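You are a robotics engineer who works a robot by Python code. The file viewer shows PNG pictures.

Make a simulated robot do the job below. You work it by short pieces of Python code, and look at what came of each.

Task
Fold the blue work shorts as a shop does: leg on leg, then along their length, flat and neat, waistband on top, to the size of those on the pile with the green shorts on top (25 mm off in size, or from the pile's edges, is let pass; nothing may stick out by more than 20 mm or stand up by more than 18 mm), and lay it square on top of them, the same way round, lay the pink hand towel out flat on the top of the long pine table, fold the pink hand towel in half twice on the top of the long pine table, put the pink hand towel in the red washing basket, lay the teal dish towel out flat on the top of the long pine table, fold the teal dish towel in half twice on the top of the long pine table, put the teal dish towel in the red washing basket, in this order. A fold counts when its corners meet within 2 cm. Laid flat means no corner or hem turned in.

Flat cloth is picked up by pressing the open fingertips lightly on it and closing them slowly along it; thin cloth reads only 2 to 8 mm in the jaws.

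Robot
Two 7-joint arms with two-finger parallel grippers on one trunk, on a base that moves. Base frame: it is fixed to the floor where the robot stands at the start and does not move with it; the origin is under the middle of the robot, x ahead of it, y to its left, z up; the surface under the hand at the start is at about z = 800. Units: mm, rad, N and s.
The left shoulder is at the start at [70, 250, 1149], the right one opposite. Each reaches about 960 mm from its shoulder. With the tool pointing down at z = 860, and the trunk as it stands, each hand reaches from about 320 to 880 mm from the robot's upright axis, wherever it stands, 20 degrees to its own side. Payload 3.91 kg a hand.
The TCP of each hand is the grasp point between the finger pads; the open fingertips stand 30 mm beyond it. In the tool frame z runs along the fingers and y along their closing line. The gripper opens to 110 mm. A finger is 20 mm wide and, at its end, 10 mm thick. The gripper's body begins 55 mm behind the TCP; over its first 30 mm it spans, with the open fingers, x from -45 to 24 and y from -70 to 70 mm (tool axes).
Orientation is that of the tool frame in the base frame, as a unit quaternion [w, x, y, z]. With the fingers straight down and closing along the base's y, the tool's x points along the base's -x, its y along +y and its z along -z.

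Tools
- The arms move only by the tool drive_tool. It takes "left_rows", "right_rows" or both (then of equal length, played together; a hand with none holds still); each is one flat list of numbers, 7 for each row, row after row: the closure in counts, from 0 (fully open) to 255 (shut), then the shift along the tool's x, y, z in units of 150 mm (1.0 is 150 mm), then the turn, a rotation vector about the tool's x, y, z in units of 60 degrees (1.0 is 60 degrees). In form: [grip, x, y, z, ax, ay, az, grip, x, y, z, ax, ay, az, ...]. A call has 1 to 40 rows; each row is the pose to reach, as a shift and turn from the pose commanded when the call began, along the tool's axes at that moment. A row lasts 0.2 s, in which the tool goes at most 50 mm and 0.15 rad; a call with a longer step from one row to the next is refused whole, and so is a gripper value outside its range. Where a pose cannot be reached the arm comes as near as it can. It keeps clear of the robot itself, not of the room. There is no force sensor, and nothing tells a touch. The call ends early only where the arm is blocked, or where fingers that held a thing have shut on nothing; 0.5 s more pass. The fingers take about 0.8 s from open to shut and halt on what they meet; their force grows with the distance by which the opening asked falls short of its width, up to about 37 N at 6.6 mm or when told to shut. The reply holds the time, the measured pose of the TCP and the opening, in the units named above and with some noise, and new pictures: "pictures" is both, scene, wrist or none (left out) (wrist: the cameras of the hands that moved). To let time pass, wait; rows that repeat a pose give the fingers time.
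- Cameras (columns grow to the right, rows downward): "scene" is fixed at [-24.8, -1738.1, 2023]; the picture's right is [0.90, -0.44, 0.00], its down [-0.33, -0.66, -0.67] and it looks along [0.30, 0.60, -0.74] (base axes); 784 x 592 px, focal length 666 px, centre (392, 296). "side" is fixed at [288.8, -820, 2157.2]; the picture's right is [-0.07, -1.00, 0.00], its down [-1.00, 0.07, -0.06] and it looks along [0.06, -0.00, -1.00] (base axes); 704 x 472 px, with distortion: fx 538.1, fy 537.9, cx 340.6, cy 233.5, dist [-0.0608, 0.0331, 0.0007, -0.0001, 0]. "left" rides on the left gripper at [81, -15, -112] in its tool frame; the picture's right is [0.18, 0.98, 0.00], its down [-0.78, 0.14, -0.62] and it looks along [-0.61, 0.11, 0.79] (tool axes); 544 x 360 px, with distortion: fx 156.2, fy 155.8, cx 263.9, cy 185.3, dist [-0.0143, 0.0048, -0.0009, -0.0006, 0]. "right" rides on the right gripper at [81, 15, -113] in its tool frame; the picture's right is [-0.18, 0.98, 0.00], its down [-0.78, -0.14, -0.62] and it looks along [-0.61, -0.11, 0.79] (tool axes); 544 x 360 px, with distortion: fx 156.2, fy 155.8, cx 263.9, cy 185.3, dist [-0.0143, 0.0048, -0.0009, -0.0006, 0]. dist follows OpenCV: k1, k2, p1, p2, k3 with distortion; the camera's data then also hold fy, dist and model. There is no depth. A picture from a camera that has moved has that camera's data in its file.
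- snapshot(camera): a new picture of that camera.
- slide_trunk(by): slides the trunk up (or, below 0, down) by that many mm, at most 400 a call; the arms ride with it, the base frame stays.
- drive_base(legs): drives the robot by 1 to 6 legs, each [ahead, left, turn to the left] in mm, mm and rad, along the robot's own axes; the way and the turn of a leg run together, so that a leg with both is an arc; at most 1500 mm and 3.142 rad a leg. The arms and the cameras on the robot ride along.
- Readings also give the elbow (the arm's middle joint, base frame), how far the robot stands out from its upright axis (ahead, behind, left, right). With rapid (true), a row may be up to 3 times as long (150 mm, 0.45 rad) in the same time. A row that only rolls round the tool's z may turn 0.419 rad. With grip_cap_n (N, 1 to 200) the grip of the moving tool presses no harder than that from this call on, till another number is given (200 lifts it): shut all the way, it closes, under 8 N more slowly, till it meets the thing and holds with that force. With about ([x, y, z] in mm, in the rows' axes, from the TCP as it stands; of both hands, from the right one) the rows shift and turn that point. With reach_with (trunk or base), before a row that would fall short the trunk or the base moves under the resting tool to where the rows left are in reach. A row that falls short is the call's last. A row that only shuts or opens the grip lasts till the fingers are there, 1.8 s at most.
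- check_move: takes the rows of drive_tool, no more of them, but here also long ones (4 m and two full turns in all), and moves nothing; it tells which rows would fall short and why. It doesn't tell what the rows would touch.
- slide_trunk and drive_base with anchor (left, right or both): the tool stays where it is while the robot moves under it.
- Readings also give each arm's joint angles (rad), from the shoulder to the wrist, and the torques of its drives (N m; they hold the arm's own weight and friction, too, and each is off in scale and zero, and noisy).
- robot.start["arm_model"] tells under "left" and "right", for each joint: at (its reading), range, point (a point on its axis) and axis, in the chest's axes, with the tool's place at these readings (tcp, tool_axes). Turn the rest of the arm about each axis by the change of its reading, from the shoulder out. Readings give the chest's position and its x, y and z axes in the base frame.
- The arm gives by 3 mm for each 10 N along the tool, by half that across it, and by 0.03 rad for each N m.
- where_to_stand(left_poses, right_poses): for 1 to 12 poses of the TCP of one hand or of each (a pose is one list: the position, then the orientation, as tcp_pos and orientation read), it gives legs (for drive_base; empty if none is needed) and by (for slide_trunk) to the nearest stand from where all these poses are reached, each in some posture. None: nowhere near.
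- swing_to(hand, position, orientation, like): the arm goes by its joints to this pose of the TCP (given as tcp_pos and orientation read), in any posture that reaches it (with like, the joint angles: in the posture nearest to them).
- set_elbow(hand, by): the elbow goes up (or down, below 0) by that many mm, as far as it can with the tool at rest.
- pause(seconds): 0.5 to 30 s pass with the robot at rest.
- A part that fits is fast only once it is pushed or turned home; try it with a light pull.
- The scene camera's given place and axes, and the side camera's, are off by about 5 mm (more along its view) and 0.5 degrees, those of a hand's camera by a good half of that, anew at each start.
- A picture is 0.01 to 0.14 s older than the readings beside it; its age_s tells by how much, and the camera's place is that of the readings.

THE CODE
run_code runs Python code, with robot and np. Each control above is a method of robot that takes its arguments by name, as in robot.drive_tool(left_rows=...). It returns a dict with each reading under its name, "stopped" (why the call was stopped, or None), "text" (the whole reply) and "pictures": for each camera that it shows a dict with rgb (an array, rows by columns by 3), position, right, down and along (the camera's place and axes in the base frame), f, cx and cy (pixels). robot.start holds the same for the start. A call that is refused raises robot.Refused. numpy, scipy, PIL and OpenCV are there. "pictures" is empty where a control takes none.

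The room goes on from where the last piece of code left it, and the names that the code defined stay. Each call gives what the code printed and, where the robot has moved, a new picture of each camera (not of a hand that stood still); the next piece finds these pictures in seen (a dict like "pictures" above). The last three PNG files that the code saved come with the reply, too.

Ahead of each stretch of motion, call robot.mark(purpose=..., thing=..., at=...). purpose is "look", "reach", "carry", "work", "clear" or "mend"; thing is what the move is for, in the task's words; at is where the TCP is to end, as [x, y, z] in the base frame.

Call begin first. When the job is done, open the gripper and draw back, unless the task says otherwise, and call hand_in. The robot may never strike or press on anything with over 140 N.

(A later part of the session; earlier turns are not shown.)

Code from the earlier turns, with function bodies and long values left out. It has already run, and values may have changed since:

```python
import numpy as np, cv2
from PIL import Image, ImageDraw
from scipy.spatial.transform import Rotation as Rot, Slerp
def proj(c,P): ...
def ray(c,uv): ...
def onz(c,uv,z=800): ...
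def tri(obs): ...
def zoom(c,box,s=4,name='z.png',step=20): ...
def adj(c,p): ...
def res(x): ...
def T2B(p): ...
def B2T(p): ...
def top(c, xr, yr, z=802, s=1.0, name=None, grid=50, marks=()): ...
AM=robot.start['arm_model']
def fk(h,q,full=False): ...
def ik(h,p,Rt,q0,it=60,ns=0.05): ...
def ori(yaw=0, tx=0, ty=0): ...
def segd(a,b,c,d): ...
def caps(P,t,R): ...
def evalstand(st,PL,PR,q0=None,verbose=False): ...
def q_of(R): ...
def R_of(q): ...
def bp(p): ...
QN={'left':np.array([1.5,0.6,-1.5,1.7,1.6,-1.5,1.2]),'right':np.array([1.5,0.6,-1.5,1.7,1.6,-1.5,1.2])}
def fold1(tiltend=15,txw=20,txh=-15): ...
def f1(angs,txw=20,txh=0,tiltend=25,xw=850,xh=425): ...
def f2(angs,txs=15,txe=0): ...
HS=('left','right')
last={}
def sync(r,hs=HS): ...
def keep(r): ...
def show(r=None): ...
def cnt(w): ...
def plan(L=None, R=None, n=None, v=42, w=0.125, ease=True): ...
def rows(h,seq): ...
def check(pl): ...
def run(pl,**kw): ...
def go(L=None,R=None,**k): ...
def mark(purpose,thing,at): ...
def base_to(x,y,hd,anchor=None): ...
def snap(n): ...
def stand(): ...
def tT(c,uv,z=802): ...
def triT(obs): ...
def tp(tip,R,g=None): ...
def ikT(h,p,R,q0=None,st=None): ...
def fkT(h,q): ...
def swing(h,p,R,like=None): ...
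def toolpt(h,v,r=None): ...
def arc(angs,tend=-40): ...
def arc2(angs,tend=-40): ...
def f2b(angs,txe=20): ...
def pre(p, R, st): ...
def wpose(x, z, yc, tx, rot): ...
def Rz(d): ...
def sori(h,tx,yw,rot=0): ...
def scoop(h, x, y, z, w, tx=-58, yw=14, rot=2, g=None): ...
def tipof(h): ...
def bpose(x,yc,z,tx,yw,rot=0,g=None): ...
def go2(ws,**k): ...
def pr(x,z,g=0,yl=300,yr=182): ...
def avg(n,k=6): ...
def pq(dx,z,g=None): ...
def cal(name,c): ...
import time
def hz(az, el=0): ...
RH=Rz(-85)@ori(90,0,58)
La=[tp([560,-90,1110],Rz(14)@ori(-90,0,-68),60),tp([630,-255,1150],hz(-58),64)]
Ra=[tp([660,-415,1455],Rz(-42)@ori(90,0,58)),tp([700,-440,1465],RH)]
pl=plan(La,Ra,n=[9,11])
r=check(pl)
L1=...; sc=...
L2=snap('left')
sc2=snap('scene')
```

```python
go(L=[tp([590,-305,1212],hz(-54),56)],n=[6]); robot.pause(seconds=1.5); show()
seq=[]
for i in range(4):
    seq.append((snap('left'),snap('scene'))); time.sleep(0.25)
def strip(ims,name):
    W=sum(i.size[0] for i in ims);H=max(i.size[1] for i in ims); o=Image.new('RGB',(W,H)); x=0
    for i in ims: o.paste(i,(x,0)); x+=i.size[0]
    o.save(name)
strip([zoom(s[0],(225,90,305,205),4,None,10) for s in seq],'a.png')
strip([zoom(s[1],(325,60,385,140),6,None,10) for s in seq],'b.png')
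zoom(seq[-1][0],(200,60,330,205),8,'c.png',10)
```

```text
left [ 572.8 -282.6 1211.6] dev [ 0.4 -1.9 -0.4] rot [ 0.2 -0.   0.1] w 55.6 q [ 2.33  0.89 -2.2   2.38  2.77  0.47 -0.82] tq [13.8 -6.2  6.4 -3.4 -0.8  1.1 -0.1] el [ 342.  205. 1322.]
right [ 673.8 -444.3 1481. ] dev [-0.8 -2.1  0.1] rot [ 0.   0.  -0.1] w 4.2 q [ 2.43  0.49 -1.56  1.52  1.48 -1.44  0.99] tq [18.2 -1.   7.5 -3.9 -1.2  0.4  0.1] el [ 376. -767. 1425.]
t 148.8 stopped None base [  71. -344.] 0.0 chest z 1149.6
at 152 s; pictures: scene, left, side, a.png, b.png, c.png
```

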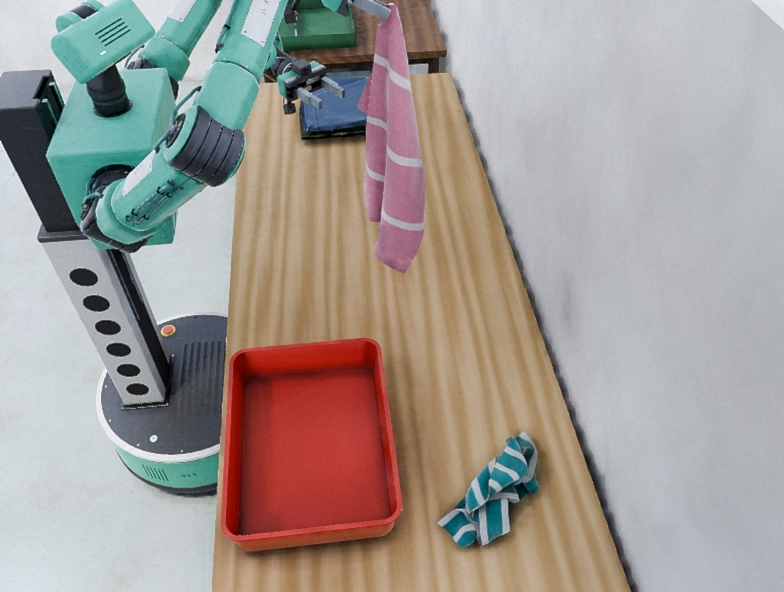

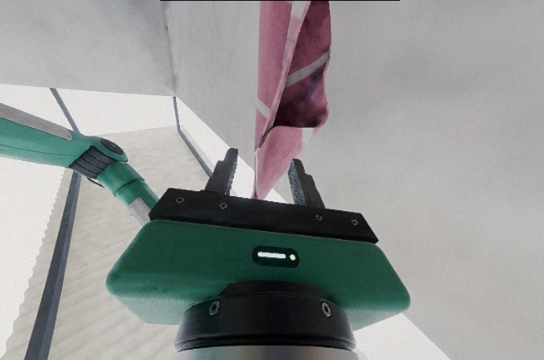

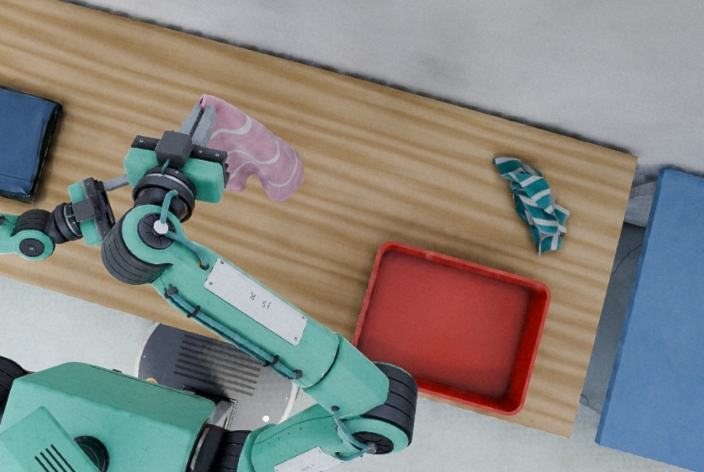

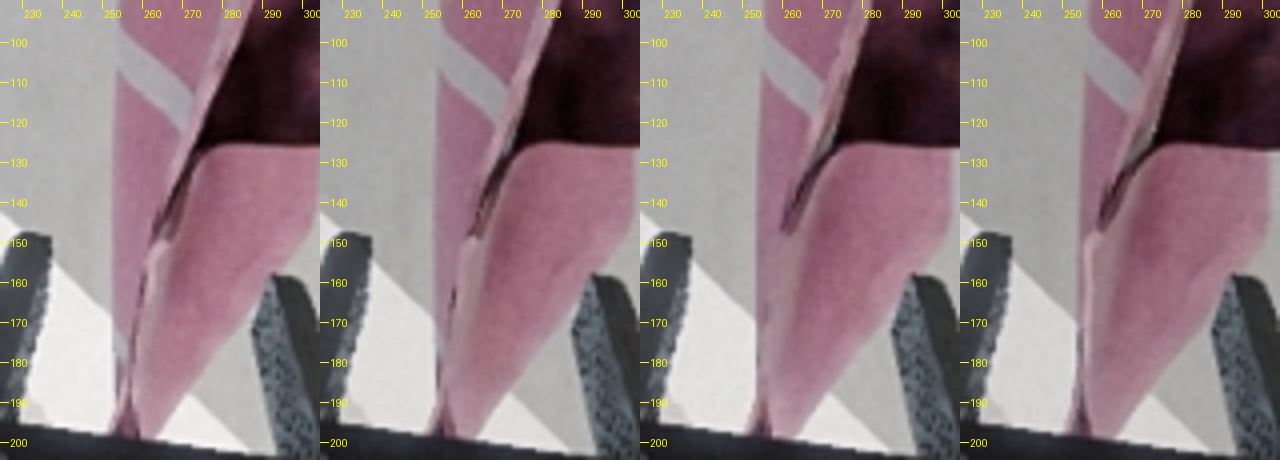

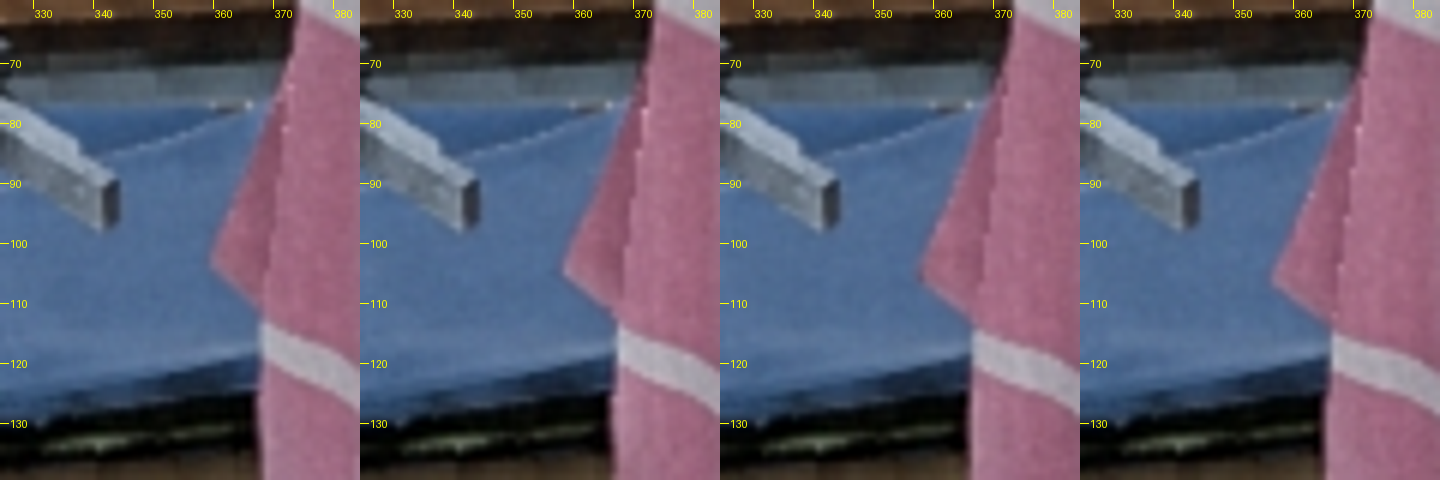

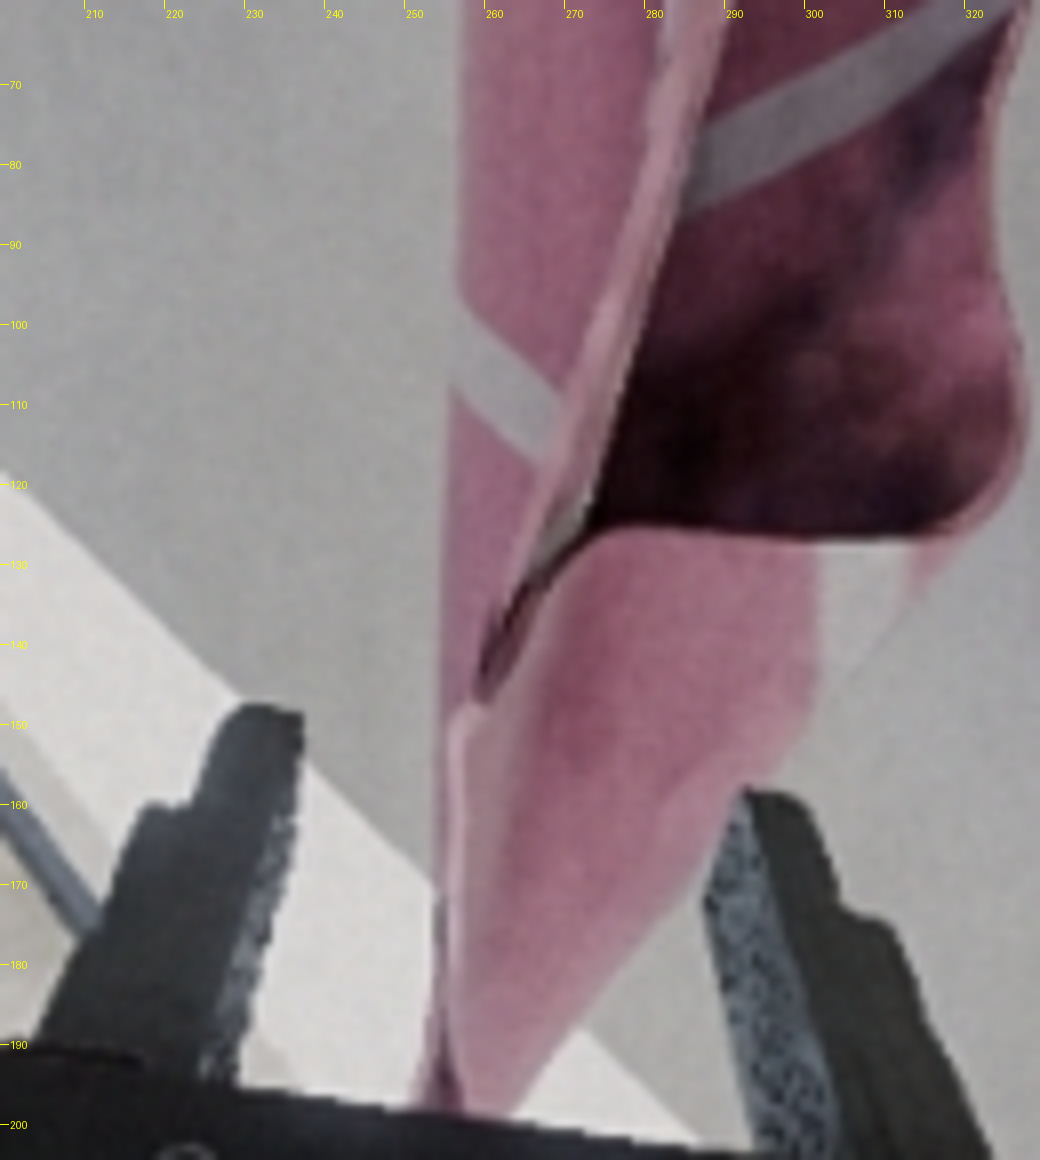

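```python
for s,a,b in zip(seq,[(263,150),(261.5,149.5),(259.5,149),(257.5,149)],[(359.5,103),(358.5,104.5),(357.5,105),(356.3,106)]):
    print(triT([(s[0],a),(s[1],b)]))
s=seq[-1]
print('AD edge stripe2',triT([(s[0],(256,102)),(s[1],(366.5,119))]))
print('AD stripe2 b',triT([(s[0],(268,114)),(s[1],(366.5,119))]))
print('finger',triT([(s[0],(292.3,158)),(s[1],(340.5,97.5))]),B2T(toolpt('left',[10,28,30])),B2T(toolpt('left',[10,-28,30])))
```

```text
(array([ 647.7, -379.1, 1239.6]), [array([-0.1, -0.4]), array([-0. , -0.3])])
(array([ 645.2, -380.7, 1238.2]), [array([-0.2, -0.9]), array([-0. , -0.7])])
(array([ 642.9, -383. , 1238.4]), [array([-0.2, -0.8]), array([-0. , -0.6])])
(array([ 640.1, -385. , 1238.2]), [array([-0.2, -1.2]), array([-0., -1.])])
AD edge stripe2 (array([ 652.4, -402. , 1192. ]), [array([ 6.2, 12.5]), array([-3.1,  8.6])])
AD stripe2 b (array([ 658.7, -388.9, 1195.2]), [array([2.1, 5.4]), array([-0.9,  3.8])])
finger (array([ 611.1, -288.7, 1200.1]), [array([0. , 0.4]), array([0. , 0.2])]) [ 613.09132664 -290.31542198 1201.612915  ] [ 567.83342978 -323.29581938 1201.4857987 ]
at 152 s; pictures: none, as the robot has not moved
```

```python
az=-46; d=np.array([np.cos(np.radians(az)),np.sin(np.radians(az)),0]); Bc=np.array([644,-381,1243.])
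pl=plan(L=[tp(Bc-35*d,hz(az),44),tp(Bc+20*d,hz(az),40)],n=[4,4]); r=check(pl)
if 'every row' in r['text']:
    run(pl); show()
    L3=snap('left'); sc=snap('scene')
    zoom(L3,(210,90,330,205),8,'a.png',10); zoom(sc,(325,60,405,140),11,'b.png',10)
```

```text
check 8 rows: every row is in reach
left [ 637.1 -374.9 1243.1] dev [ 0.  -1.1  0.1] rot [ 0.4  0.2 -0.2] w 40.9 q [ 2.54  0.38 -2.37  2.16  2.86  0.71 -0.46] tq [16.3 -0.4  4.3 -5.5 -0.6  1.3 -0.1] el [ 366.   39. 1453.]
right [ 673.8 -445.  1481.1] dev [-0.9 -2.8  0.2] rot [ 0.   0.  -0.1] w 4.2 q [ 2.43  0.49 -1.56  1.52  1.48 -1.44  0.99] tq [17.7 -1.1  7.9 -4.6 -1.2  0.4  0.1] el [ 376. -766. 1425.]
t 156.0 stopped None base [  71. -344.] 0.0 chest z 1149.2
at 156 s; pictures: scene, left, side, a.png, b.png
```

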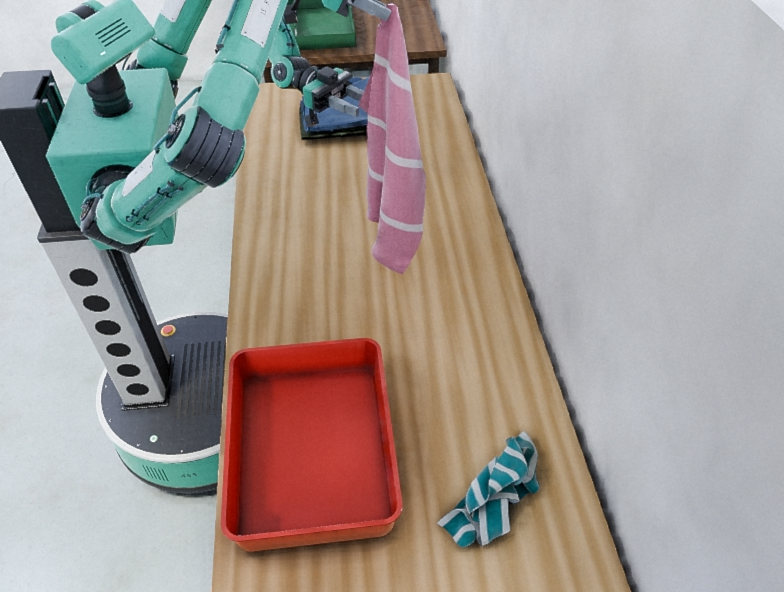

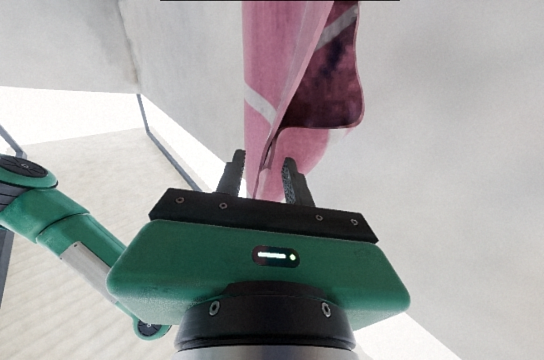

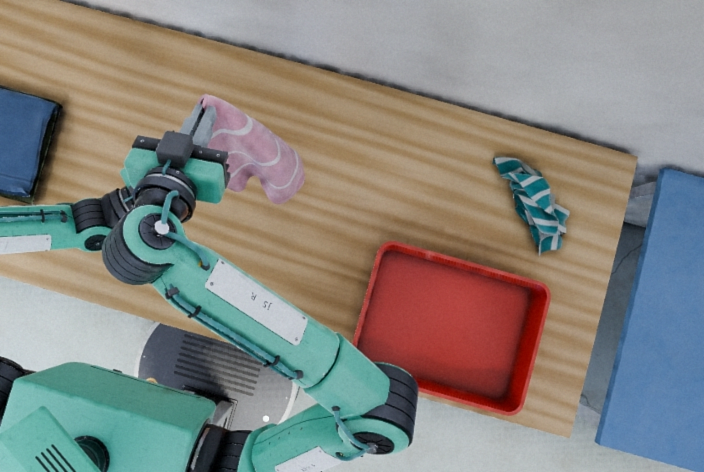

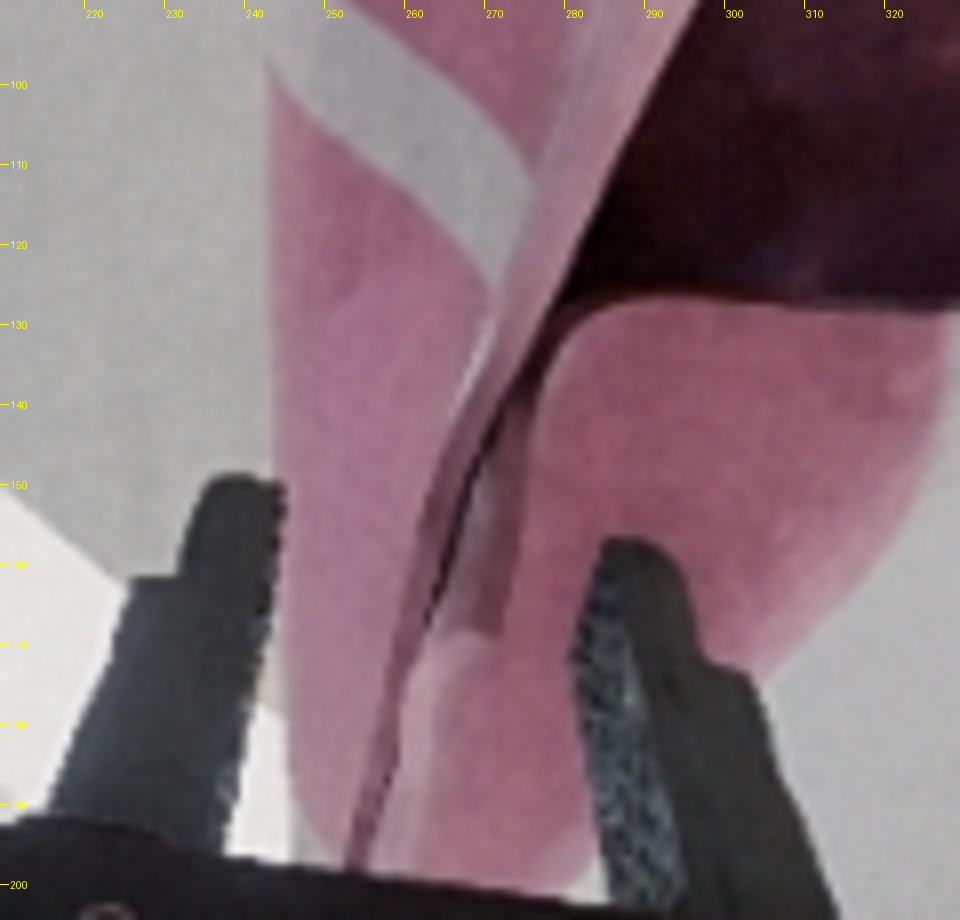

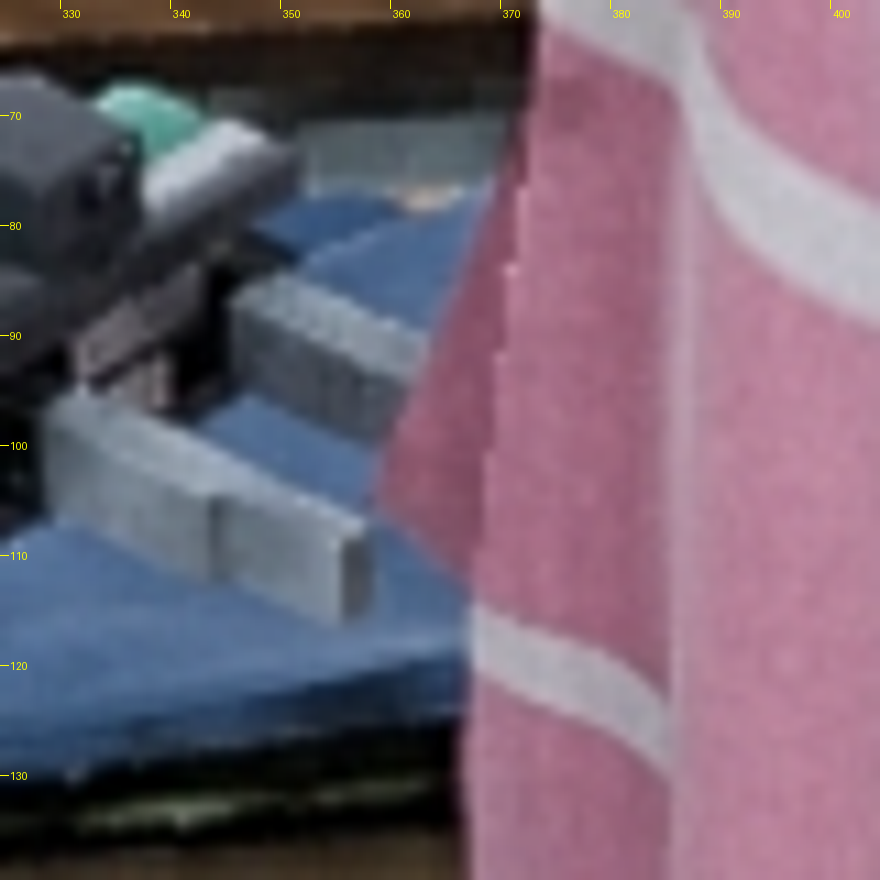

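```python
go(L=[tp(Bc+22*d+[0,0,2],hz(az),0),(None,)],n=[3,1],grip_cap_n=16); show()
L3=snap('left'); sc=snap('scene')
zoom(L3,(210,90,330,205),8,'a.png',10); zoom(sc,(325,60,405,140),11,'b.png',10)
```

```text
left [ 638.6 -376.8 1245.1] dev [ 0.2 -1.5  0.1] rot [ 0.1  0.2 -0.2] w 3.1 q [ 2.54  0.37 -2.37  2.15  2.86  0.7  -0.46] tq [15.7 -0.4  4.4 -5.7 -0.8  1.2 -0.1] el [ 367.   38. 1453.]
right [ 673.7 -445.2 1481. ] dev [-0.9 -3.   0.1] rot [ 0.   0.  -0.1] w 4.2 q [ 2.43  0.49 -1.56  1.52  1.48 -1.44  0.99] tq [17.2 -1.8  7.5 -4.8 -1.3  0.4  0.1] el [ 376. -766. 1425.]
t 161.7 stopped None base [  71. -344.] 0.0 chest z 1149.2
at 162 s; pictures: scene, left, side, a.png, b.png
```

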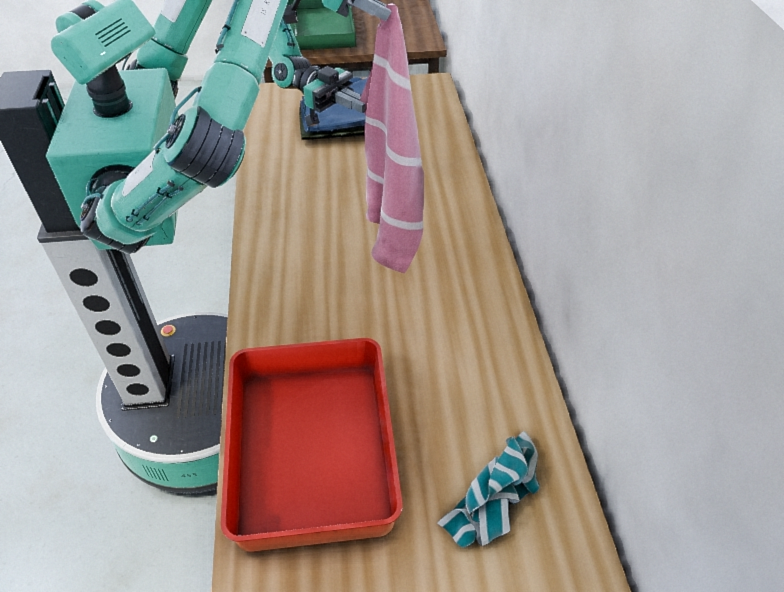

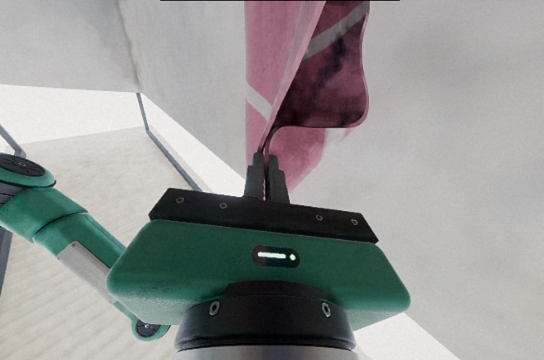

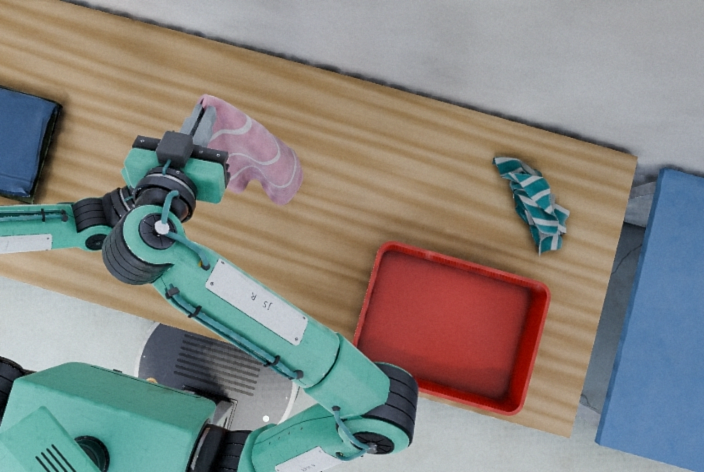

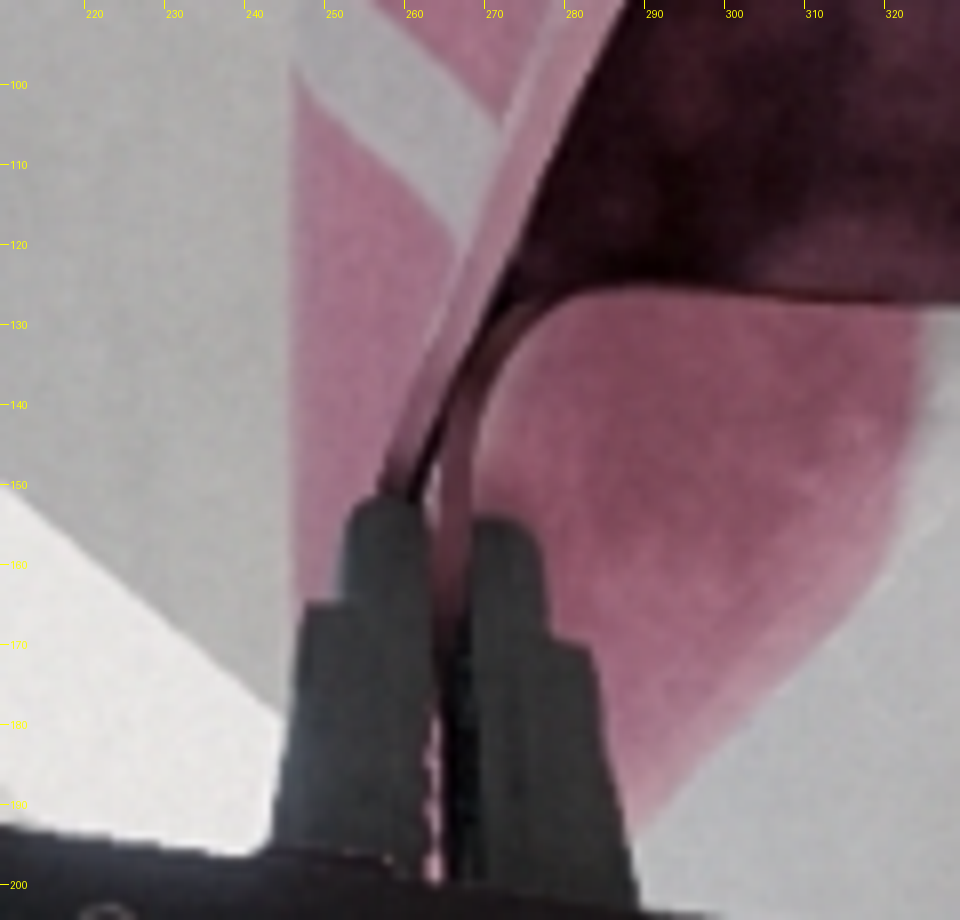

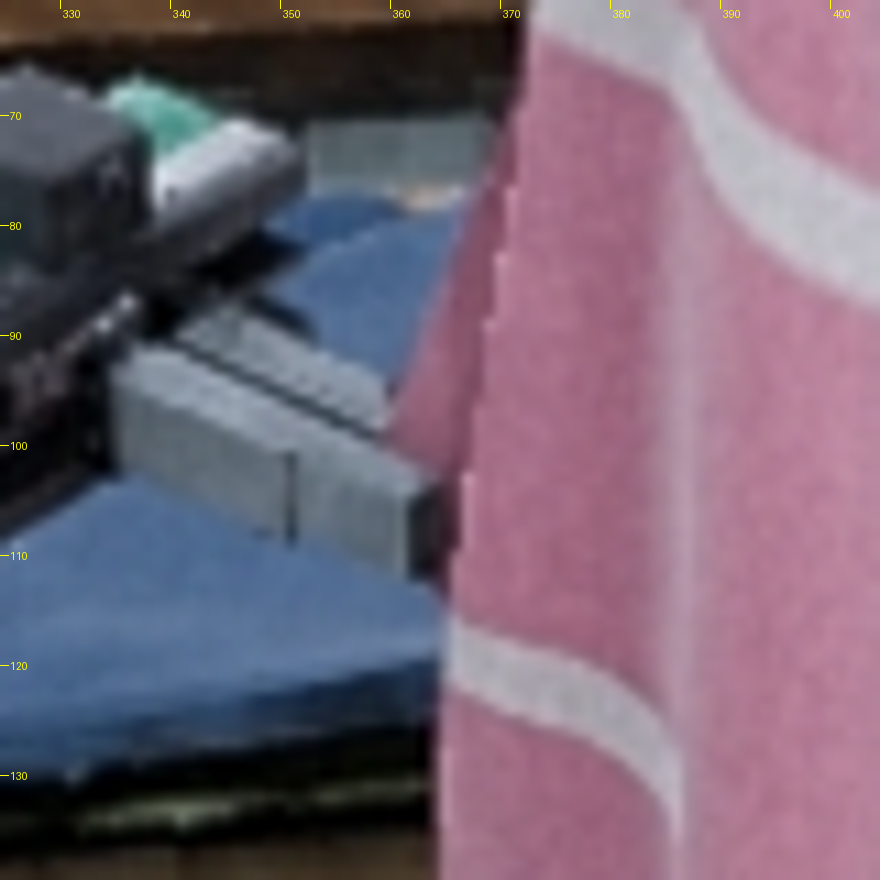

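```python
import inspect
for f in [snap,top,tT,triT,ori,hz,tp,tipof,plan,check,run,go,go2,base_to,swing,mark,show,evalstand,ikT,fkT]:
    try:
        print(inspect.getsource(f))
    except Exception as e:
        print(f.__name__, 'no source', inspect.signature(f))
show()
import time
```

```text
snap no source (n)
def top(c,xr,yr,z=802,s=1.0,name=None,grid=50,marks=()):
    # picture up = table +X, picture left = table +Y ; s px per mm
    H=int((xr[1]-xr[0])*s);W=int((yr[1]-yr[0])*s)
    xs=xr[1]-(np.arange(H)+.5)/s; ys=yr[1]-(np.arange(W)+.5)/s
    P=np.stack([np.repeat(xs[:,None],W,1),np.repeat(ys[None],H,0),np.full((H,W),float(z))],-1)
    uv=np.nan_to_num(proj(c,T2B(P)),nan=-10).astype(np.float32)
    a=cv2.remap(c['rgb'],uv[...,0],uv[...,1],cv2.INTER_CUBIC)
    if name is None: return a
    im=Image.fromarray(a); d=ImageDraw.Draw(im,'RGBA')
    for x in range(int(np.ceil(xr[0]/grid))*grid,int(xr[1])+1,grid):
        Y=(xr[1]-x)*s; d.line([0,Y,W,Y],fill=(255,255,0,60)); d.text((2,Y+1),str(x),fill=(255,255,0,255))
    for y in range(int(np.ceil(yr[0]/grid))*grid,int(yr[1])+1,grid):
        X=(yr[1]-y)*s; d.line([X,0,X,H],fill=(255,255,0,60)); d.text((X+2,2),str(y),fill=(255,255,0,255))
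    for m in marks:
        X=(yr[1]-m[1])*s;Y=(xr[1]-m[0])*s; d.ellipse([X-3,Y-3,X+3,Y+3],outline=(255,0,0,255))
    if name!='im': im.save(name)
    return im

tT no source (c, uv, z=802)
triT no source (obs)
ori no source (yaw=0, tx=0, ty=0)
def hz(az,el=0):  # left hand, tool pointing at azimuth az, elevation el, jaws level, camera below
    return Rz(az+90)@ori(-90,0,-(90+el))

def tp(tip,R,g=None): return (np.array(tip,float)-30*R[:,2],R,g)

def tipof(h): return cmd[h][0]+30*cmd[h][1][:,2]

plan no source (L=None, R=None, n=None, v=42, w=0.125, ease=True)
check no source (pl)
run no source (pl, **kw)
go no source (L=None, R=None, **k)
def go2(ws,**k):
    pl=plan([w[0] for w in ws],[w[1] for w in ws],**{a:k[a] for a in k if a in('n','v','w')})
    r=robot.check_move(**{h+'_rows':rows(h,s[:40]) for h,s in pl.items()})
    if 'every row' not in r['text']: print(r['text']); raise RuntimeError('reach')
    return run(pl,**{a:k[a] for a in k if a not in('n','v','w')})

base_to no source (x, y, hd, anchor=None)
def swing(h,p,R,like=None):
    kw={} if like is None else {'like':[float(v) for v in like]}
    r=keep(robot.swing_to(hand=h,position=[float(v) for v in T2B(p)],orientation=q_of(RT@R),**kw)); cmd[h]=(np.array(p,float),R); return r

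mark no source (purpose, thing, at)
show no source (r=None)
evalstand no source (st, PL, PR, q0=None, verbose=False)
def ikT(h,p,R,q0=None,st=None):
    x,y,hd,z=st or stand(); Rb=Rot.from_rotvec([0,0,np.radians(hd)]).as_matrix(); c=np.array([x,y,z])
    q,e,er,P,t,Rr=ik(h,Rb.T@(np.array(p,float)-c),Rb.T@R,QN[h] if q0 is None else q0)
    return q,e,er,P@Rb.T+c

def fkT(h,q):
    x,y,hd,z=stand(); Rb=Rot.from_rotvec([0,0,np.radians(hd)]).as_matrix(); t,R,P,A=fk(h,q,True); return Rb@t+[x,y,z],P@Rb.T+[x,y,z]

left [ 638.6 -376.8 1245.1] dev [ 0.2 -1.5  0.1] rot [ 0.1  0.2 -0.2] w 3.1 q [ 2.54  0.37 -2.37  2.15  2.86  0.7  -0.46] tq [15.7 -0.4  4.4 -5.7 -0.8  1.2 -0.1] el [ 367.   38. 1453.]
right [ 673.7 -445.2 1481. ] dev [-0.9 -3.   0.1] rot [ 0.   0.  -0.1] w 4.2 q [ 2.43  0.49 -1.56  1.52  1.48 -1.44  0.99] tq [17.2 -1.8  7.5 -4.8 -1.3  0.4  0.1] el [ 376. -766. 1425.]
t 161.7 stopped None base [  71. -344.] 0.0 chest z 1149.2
at 162 s; pictures: none, as the robot has not moved
```

```python
cs=snap('scene'); cd=snap('side'); cl=snap('left'); cr=snap('right')
Image.fromarray(cs['rgb']).resize((1176,888),Image.LANCZOS).save('a.png')
Image.fromarray(cd['rgb']).resize((1408,944),Image.LANCZOS).save('b.png')
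im=Image.new('RGB',(1088,360)); im.paste(Image.fromarray(cl['rgb']),(0,0)); im.paste(Image.fromarray(cr['rgb']),(544,0)); im.resize((1632,540),Image.LANCZOS).save('c.png')
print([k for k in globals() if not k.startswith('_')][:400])
```

```text
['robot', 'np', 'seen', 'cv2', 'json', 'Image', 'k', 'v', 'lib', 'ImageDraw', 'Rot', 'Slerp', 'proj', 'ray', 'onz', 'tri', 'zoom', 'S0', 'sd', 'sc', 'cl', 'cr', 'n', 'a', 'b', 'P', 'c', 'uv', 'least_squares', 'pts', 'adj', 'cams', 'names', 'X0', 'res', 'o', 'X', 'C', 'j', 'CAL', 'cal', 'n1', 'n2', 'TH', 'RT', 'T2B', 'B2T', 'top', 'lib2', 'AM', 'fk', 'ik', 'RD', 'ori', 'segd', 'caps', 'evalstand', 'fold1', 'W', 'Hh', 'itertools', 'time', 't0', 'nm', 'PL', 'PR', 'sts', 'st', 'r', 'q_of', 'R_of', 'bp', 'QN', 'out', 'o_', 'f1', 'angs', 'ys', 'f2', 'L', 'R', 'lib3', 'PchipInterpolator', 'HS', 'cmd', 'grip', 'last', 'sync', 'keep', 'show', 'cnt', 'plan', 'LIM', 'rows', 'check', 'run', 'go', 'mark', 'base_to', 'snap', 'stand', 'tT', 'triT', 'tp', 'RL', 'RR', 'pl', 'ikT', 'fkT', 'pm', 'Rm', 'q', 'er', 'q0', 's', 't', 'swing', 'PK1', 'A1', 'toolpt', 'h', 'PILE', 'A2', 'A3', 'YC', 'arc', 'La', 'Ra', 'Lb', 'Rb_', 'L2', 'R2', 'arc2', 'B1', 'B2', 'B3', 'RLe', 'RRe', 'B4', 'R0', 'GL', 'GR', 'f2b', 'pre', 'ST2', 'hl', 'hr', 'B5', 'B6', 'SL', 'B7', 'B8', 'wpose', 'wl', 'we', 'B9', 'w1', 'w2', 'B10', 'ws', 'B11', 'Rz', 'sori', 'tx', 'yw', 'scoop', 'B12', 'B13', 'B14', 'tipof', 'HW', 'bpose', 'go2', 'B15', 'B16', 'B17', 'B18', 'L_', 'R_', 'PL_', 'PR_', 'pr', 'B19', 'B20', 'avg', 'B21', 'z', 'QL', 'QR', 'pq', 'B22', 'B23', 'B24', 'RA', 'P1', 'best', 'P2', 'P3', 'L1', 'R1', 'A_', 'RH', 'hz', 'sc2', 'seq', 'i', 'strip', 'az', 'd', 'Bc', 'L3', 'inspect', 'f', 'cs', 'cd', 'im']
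at 166 s; pictures: a.png, b.png, c.png
```

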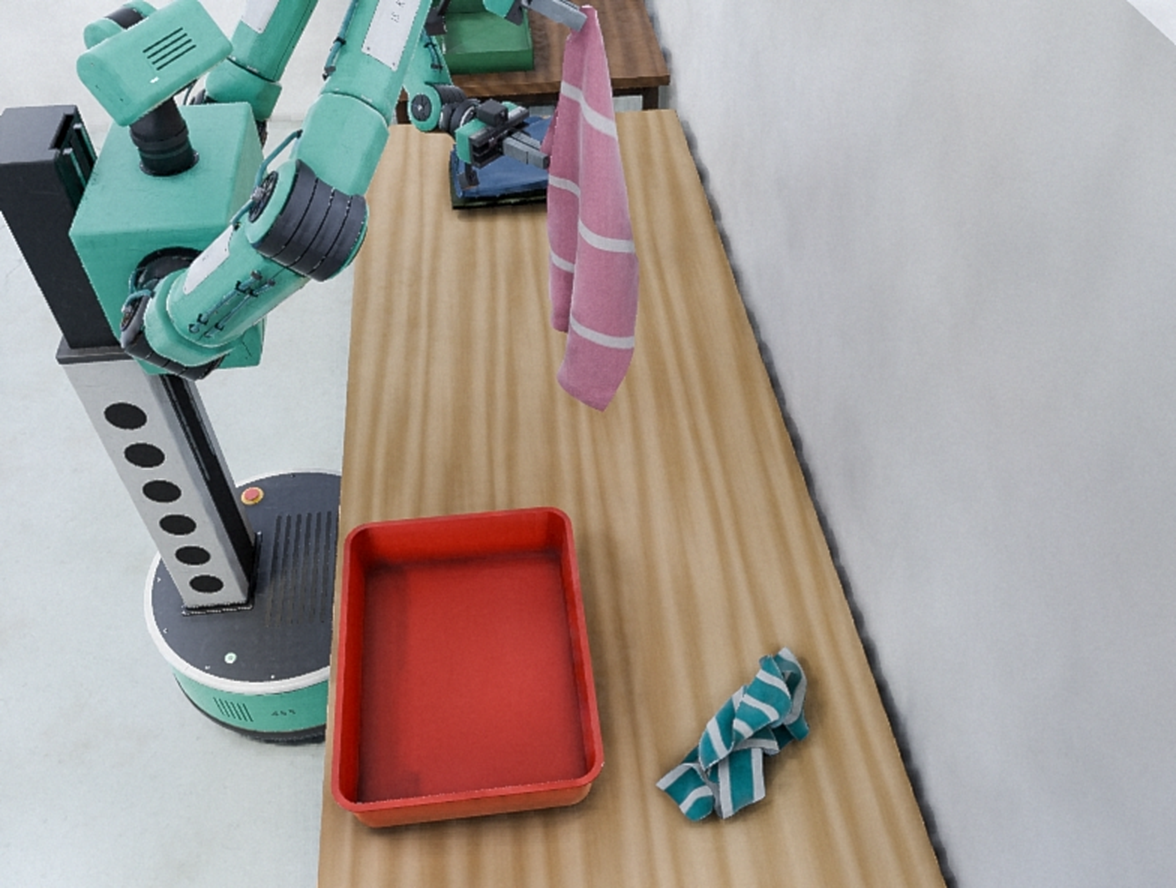

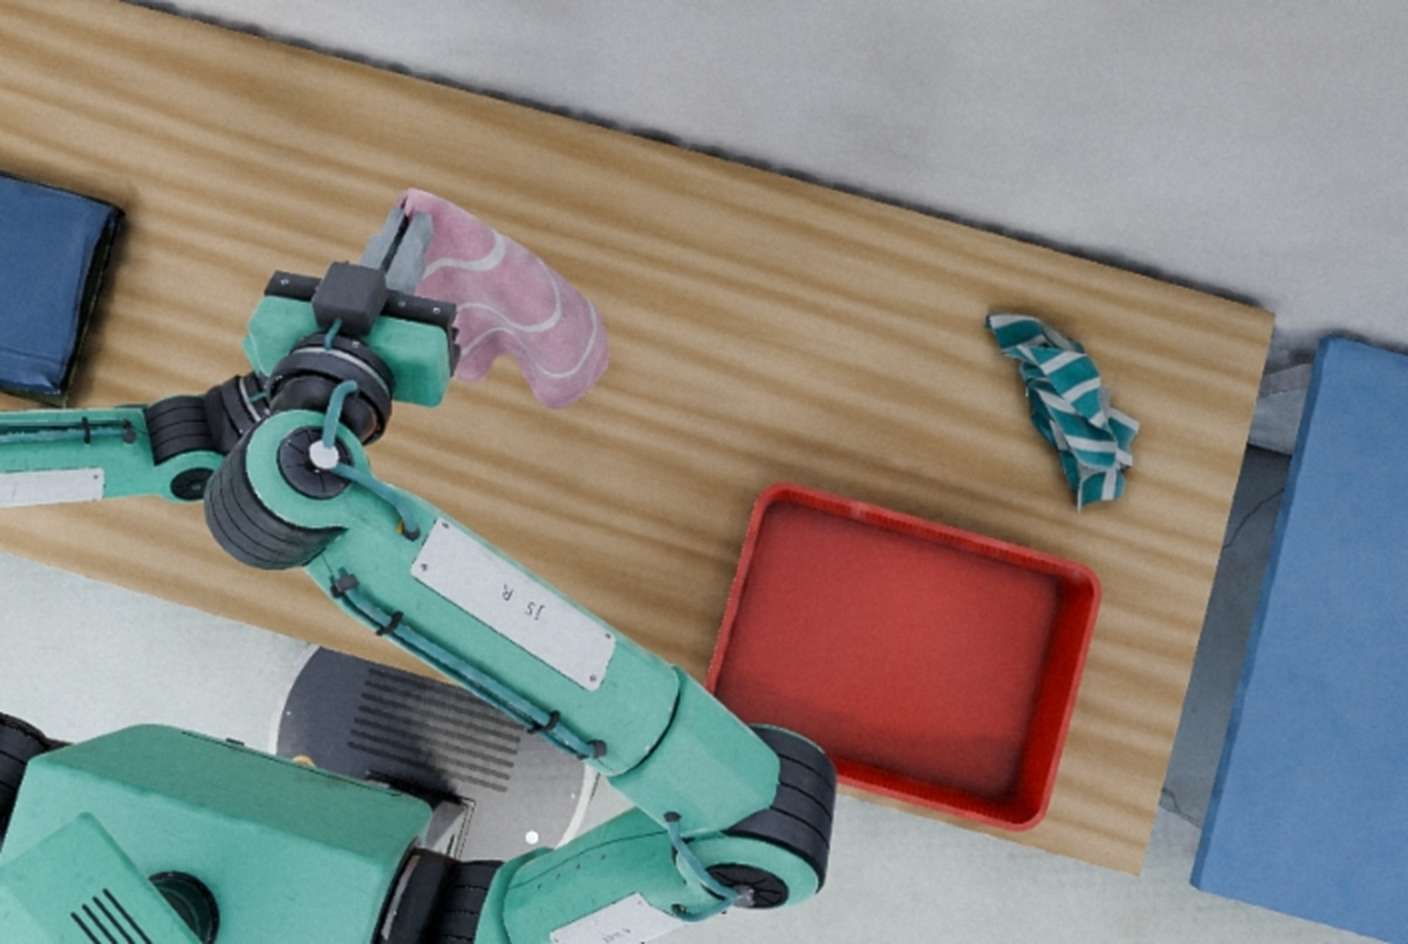

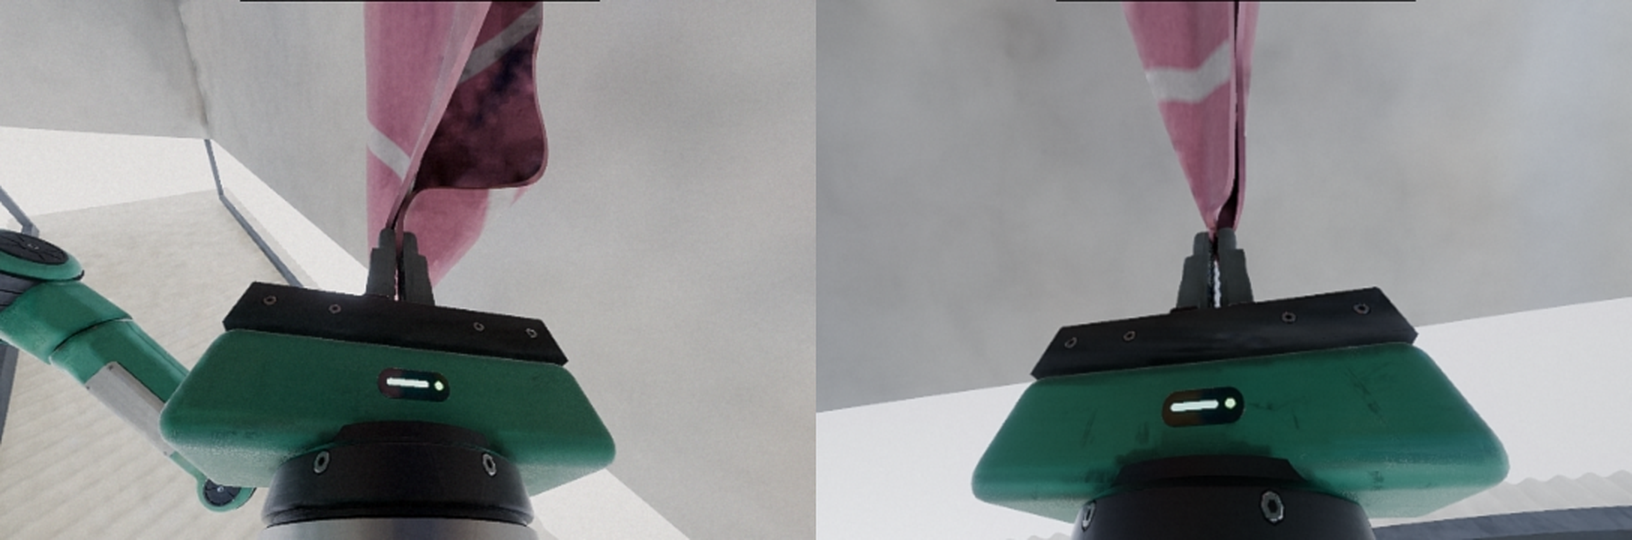

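```python
print(AM['left']['range'],AM['right']['range'])
def cori(h,tx,a):
    s=1 if h=='left' else -1
    return Rot.from_rotvec([0,-np.radians(tx),0]).as_matrix()@ori(-90*s,0,-a*s)
def two(x,yc,z,hw,tx,a,g=None):
    return (tp((x,yc+hw,z),cori('left',tx,a),g),tp((x,yc-hw,z),cori('right',tx,a),g))
def qnow(): return {h:np.array(last[h+'_joint angles']) for h in HS}
def sim(ws,st=None,q0=None,verbose=False,step=2,**k):
    pl=plan([w[0] for w in ws],[w[1] for w in ws],**k)
    idx=list(range(len(pl['left'])))[::-1][::step][::-1]
    return evalstand(st or stand(),[pl['left'][i] for i in idx],[pl['right'][i] for i in idx],q0 or qnow(),verbose)
YC=-330
for tx,a in((50,35),(70,35),(70,45),(85,40)):
    print(tx,a,sim([two(720,YC,1400,115,tx,a)],verbose=(tx==70 and a==35)))
```

```text
[[-1.15192, 2.96706], [-0.40143, 2.56563], [-2.56563, 2.56563], [0.03491, 2.51327], [-2.86234, 2.86234], [-2.00713, 2.00713], [-3.00197, 3.00197]] [[-1.15192, 2.96706], [-0.40143, 2.56563], [-2.56563, 2.56563], [0.03491, 2.51327], [-2.86234, 2.86234], [-2.00713, 2.00713], [-3.00197, 3.00197]]
50 35 (0, 150, np.float64(0.09), 221)
 l e1 [ 2.54  0.38 -2.37  2.13  2.84  0.66 -0.5 ] el[ 362.   45. 1451.] r e0 [ 2.31  0.5  -1.42  1.53  1.37 -1.5   0.92] el[ 401. -764. 1398.] 186
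 l e0 [ 2.63  0.41 -2.44  2.1   2.78  0.52 -0.57] el[ 330.   58. 1467.] r e0 [ 2.25  0.54 -1.38  1.62  1.28 -1.44  0.72] el[ 408. -782. 1377.] 159
 l e0 [ 2.72  0.43 -2.5   2.05  2.66  0.38 -0.6 ] el[ 300.   64. 1480.] r e0 [ 2.19  0.59 -1.33  1.69  1.22 -1.36  0.5 ] el[ 414. -799. 1354.] 139
 l e1 [ 2.79  0.45 -2.55  2.    2.5   0.25 -0.62] el[ 278.   74. 1486.] r e0 [ 2.11  0.64 -1.28  1.74  1.18 -1.28  0.27] el[ 420. -814. 1329.] 141
 l e7 [ 2.83  0.49 -2.55  1.95  2.27  0.12 -0.57] el[ 263.   87. 1485.] r e0 [ 2.04  0.68 -1.23  1.77  1.17 -1.2   0.01] el[ 423. -827. 1304.] 159
 l e0 [ 1.98  0.82 -1.35  1.88  1.35 -0.78 -0.39] el[ 399.  188. 1267.] r e0 [ 1.97  0.71 -1.18  1.79  1.21 -1.12 -0.28] el[ 424. -839. 1283.] 202
 l e0 [ 1.86  0.79 -1.13  1.82  1.36 -0.97 -0.69] el[ 416.  180. 1241.] r e0 [ 1.92  0.74 -1.14  1.79  1.28 -1.05 -0.59] el[ 425. -847. 1264.] 235
 l e0 [ 1.87  0.79 -1.1   1.77  1.38 -1.02 -0.86] el[ 416.  180. 1245.] r e0 [ 1.88  0.75 -1.12  1.78  1.34 -1.02 -0.8 ] el[ 426. -851. 1253.] 255
70 35 (9, 139, np.float64(0.02), 216)
70 45 (0, 147, np.float64(0.06), 222)
85 40 (3, 134, np.float64(0.02), 217)
at 166 s; pictures: none, as the robot has not moved
```

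```python
qa=qnow()['left']; qb=np.array([1.87,.79,-1.1,1.77,1.38,-1.02,-.86])
def fkTR(h,q):
    x,y,hd,z=stand(); Rb=Rz(hd); t,R=fk(h,q); return Rb@t+[x,y,z],Rb@R
for s in np.linspace(0,1,6):
    p,R=fkTR('left',qa+(qb-qa)*s); print(round(s,1),(p+30*R[:,2]).round(),R[:,2].round(2),R[:,1].round(2))
for tx,a in((50,35),(60,35),(70,35)):
    w=two(720,YC,1400,115,tx,a)
    pl=plan([w[0]],[w[1]],v=25,w=0.1); check(pl)
    print([round(np.linalg.norm((l[0]+30*l[1][:,2])-(r[0]+30*r[1][:,2]))) for l,r in zip(pl['left'],pl['right'])])
for bx in(-60,-110,-160):
  for cz in(1149,1230,1300):
    ws=[two(720+bx-71,YC,1400,118,60,35),two(890,YC,1345,118,75,35),two(610,YC,1070,118,65,35),two(335,YC,804,118,60,35)]
    PL=[];PR=[]
    for w0,w1 in zip(ws[:-1],ws[1:]):
        for s in (0,.33,.66,1):
            PL.append((w0[0][0]*(1-s)+w1[0][0]*s,Slerp([0,1],Rot.from_matrix([w0[0][1],w1[0][1]]))(s).as_matrix()))
            PR.append((w0[1][0]*(1-s)+w1[1][0]*s,Slerp([0,1],Rot.from_matrix([w0[1][1],w1[1][1]]))(s).as_matrix()))
    print(bx,cz,evalstand((bx,YC,0,cz),PL,PR,{'left':qb,'right':np.array([1.88,.75,-1.12,1.78,1.34,-1.02,-.8])},verbose=(bx==-110 and cz==1149)))
```

```text
0.0 [ 652. -394. 1249.] [ 0.69 -0.72  0.  ] [0.72 0.69 0.  ]
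0.2 [ 594. -459. 1276.] [ 0.4  -0.91 -0.05] [0.9  0.39 0.21]
0.4 [ 568. -467. 1307.] [ 0.24 -0.96 -0.12] [0.86 0.15 0.48]
0.6 [ 590. -431. 1338.] [ 0.28 -0.94 -0.21] [0.69 0.05 0.73]
0.8 [ 652. -349. 1371.] [ 0.5  -0.83 -0.26] [0.48 0.01 0.88]
1.0 [ 722. -213. 1401.] [ 0.77 -0.57 -0.28] [0.34 0.   0.94]
check 18 rows: every row is in reach
[223, 213, 204, 196, 189, 184, 180, 177, 176, 177, 179, 183, 189, 196, 205, 215, 225, 230]
check 18 rows: every row is in reach
[223, 213, 204, 197, 190, 185, 181, 178, 177, 178, 181, 185, 190, 197, 206, 216, 225, 230]
check 19 rows: every row is in reach
[223, 214, 206, 199, 192, 187, 183, 180, 179, 179, 180, 183, 187, 193, 200, 208, 217, 226, 230]
-60 1149 (0, 261, np.float64(0.09), 100)
-60 1230 (0, 261, np.float64(0.25), 132)
-60 1300 (0, 261, np.float64(0.4), 172)
 l e0 [ 1.91  0.72 -1.1   1.67  1.51 -1.15 -0.84] el[ 247.  173. 1263.] r e0 [ 1.92  0.73 -1.11  1.67  1.52 -1.14 -0.85] el[ 244. -833. 1264.] 261
 l e0 [ 1.8   0.59 -1.08  1.39  1.43 -1.01 -1.1 ] el[ 288.  130. 1236.] r e0 [ 1.79  0.6  -1.08  1.39  1.43 -1.01 -1.11] el[ 286. -788. 1236.] 261
 l e0 [ 1.72  0.38 -0.98  0.96  1.42 -0.9  -1.47] el[ 328.   54. 1219.] r e0 [ 1.72  0.39 -0.98  0.96  1.43 -0.9  -1.48] el[ 327. -713. 1219.] 261
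 l e43 [ 1.74  0.1  -0.84  0.36  1.56 -0.77 -2.04] el[ 348.  -54. 1231.] r e42 [ 1.74  0.1  -0.83  0.36  1.56 -0.78 -2.04] el[ 348. -605. 1232.] 229
 l e42 [ 1.74  0.1  -0.83  0.36  1.55 -0.77 -2.04] el[ 348.  -54. 1231.] r e42 [ 1.74  0.1  -0.82  0.36  1.55 -0.78 -2.04] el[ 348. -604. 1231.] 229
 l e0 [ 1.53  0.4  -0.96  1.03  1.36 -0.75 -1.53] el[ 331.   64. 1146.] r e0 [ 1.52  0.41 -0.95  1.03  1.36 -0.75 -1.54] el[ 330. -722. 1145.] 261
 l e0 [ 1.35  0.63 -1.02  1.52  1.14 -0.73 -1.14] el[ 284.  144. 1088.] r e0 [ 1.34  0.63 -1.01  1.52  1.15 -0.73 -1.15] el[ 282. -802. 1087.] 261
 l e0 [ 1.15  0.79 -1.03  1.87  0.91 -0.72 -0.86] el[ 229.  194. 1040.] r e0 [ 1.14  0.8  -1.02  1.87  0.92 -0.72 -0.87] el[ 226. -852. 1040.] 261
 l e0 [ 1.15  0.79 -1.03  1.87  0.91 -0.72 -0.86] el[ 229.  194. 1039.] r e0 [ 1.14  0.8  -1.02  1.87  0.92 -0.72 -0.87] el[ 226. -852. 1040.] 261
 l e0 [ 0.9   0.9  -1.02  2.12  0.62 -0.7  -0.64] el[169. 225. 996.] r e0 [ 0.89  0.91 -1.01  2.12  0.63 -0.7  -0.65] el[ 165. -883.  997.] 261
 l e0 [ 0.58  0.97 -1.01  2.29  0.27 -0.67 -0.48] el[ 99. 242. 954.] r e0 [ 0.57  0.97 -0.99  2.29  0.28 -0.66 -0.49] el[  95. -900.  956.] 261
 l e0 [ 0.19  0.98 -0.97  2.34 -0.14 -0.6  -0.34] el[ 13. 245. 919.] r e0 [ 0.17  0.98 -0.95  2.34 -0.13 -0.58 -0.35] el[   9. -902.  921.] 261
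-110 1149 (46, 229, np.float64(0.17), 141)
-110 1230 (63, 211, np.float64(0.02), 161)
-110 1300 (0, 261, np.float64(0.32), 190)
-160 1149 (117, 181, np.float64(0.28), 185)
-160 1230 (93, 189, np.float64(0.32), 194)
-160 1300 (1520, -91, np.float64(0.02), 164)
at 167 s; pictures: scene, side
```

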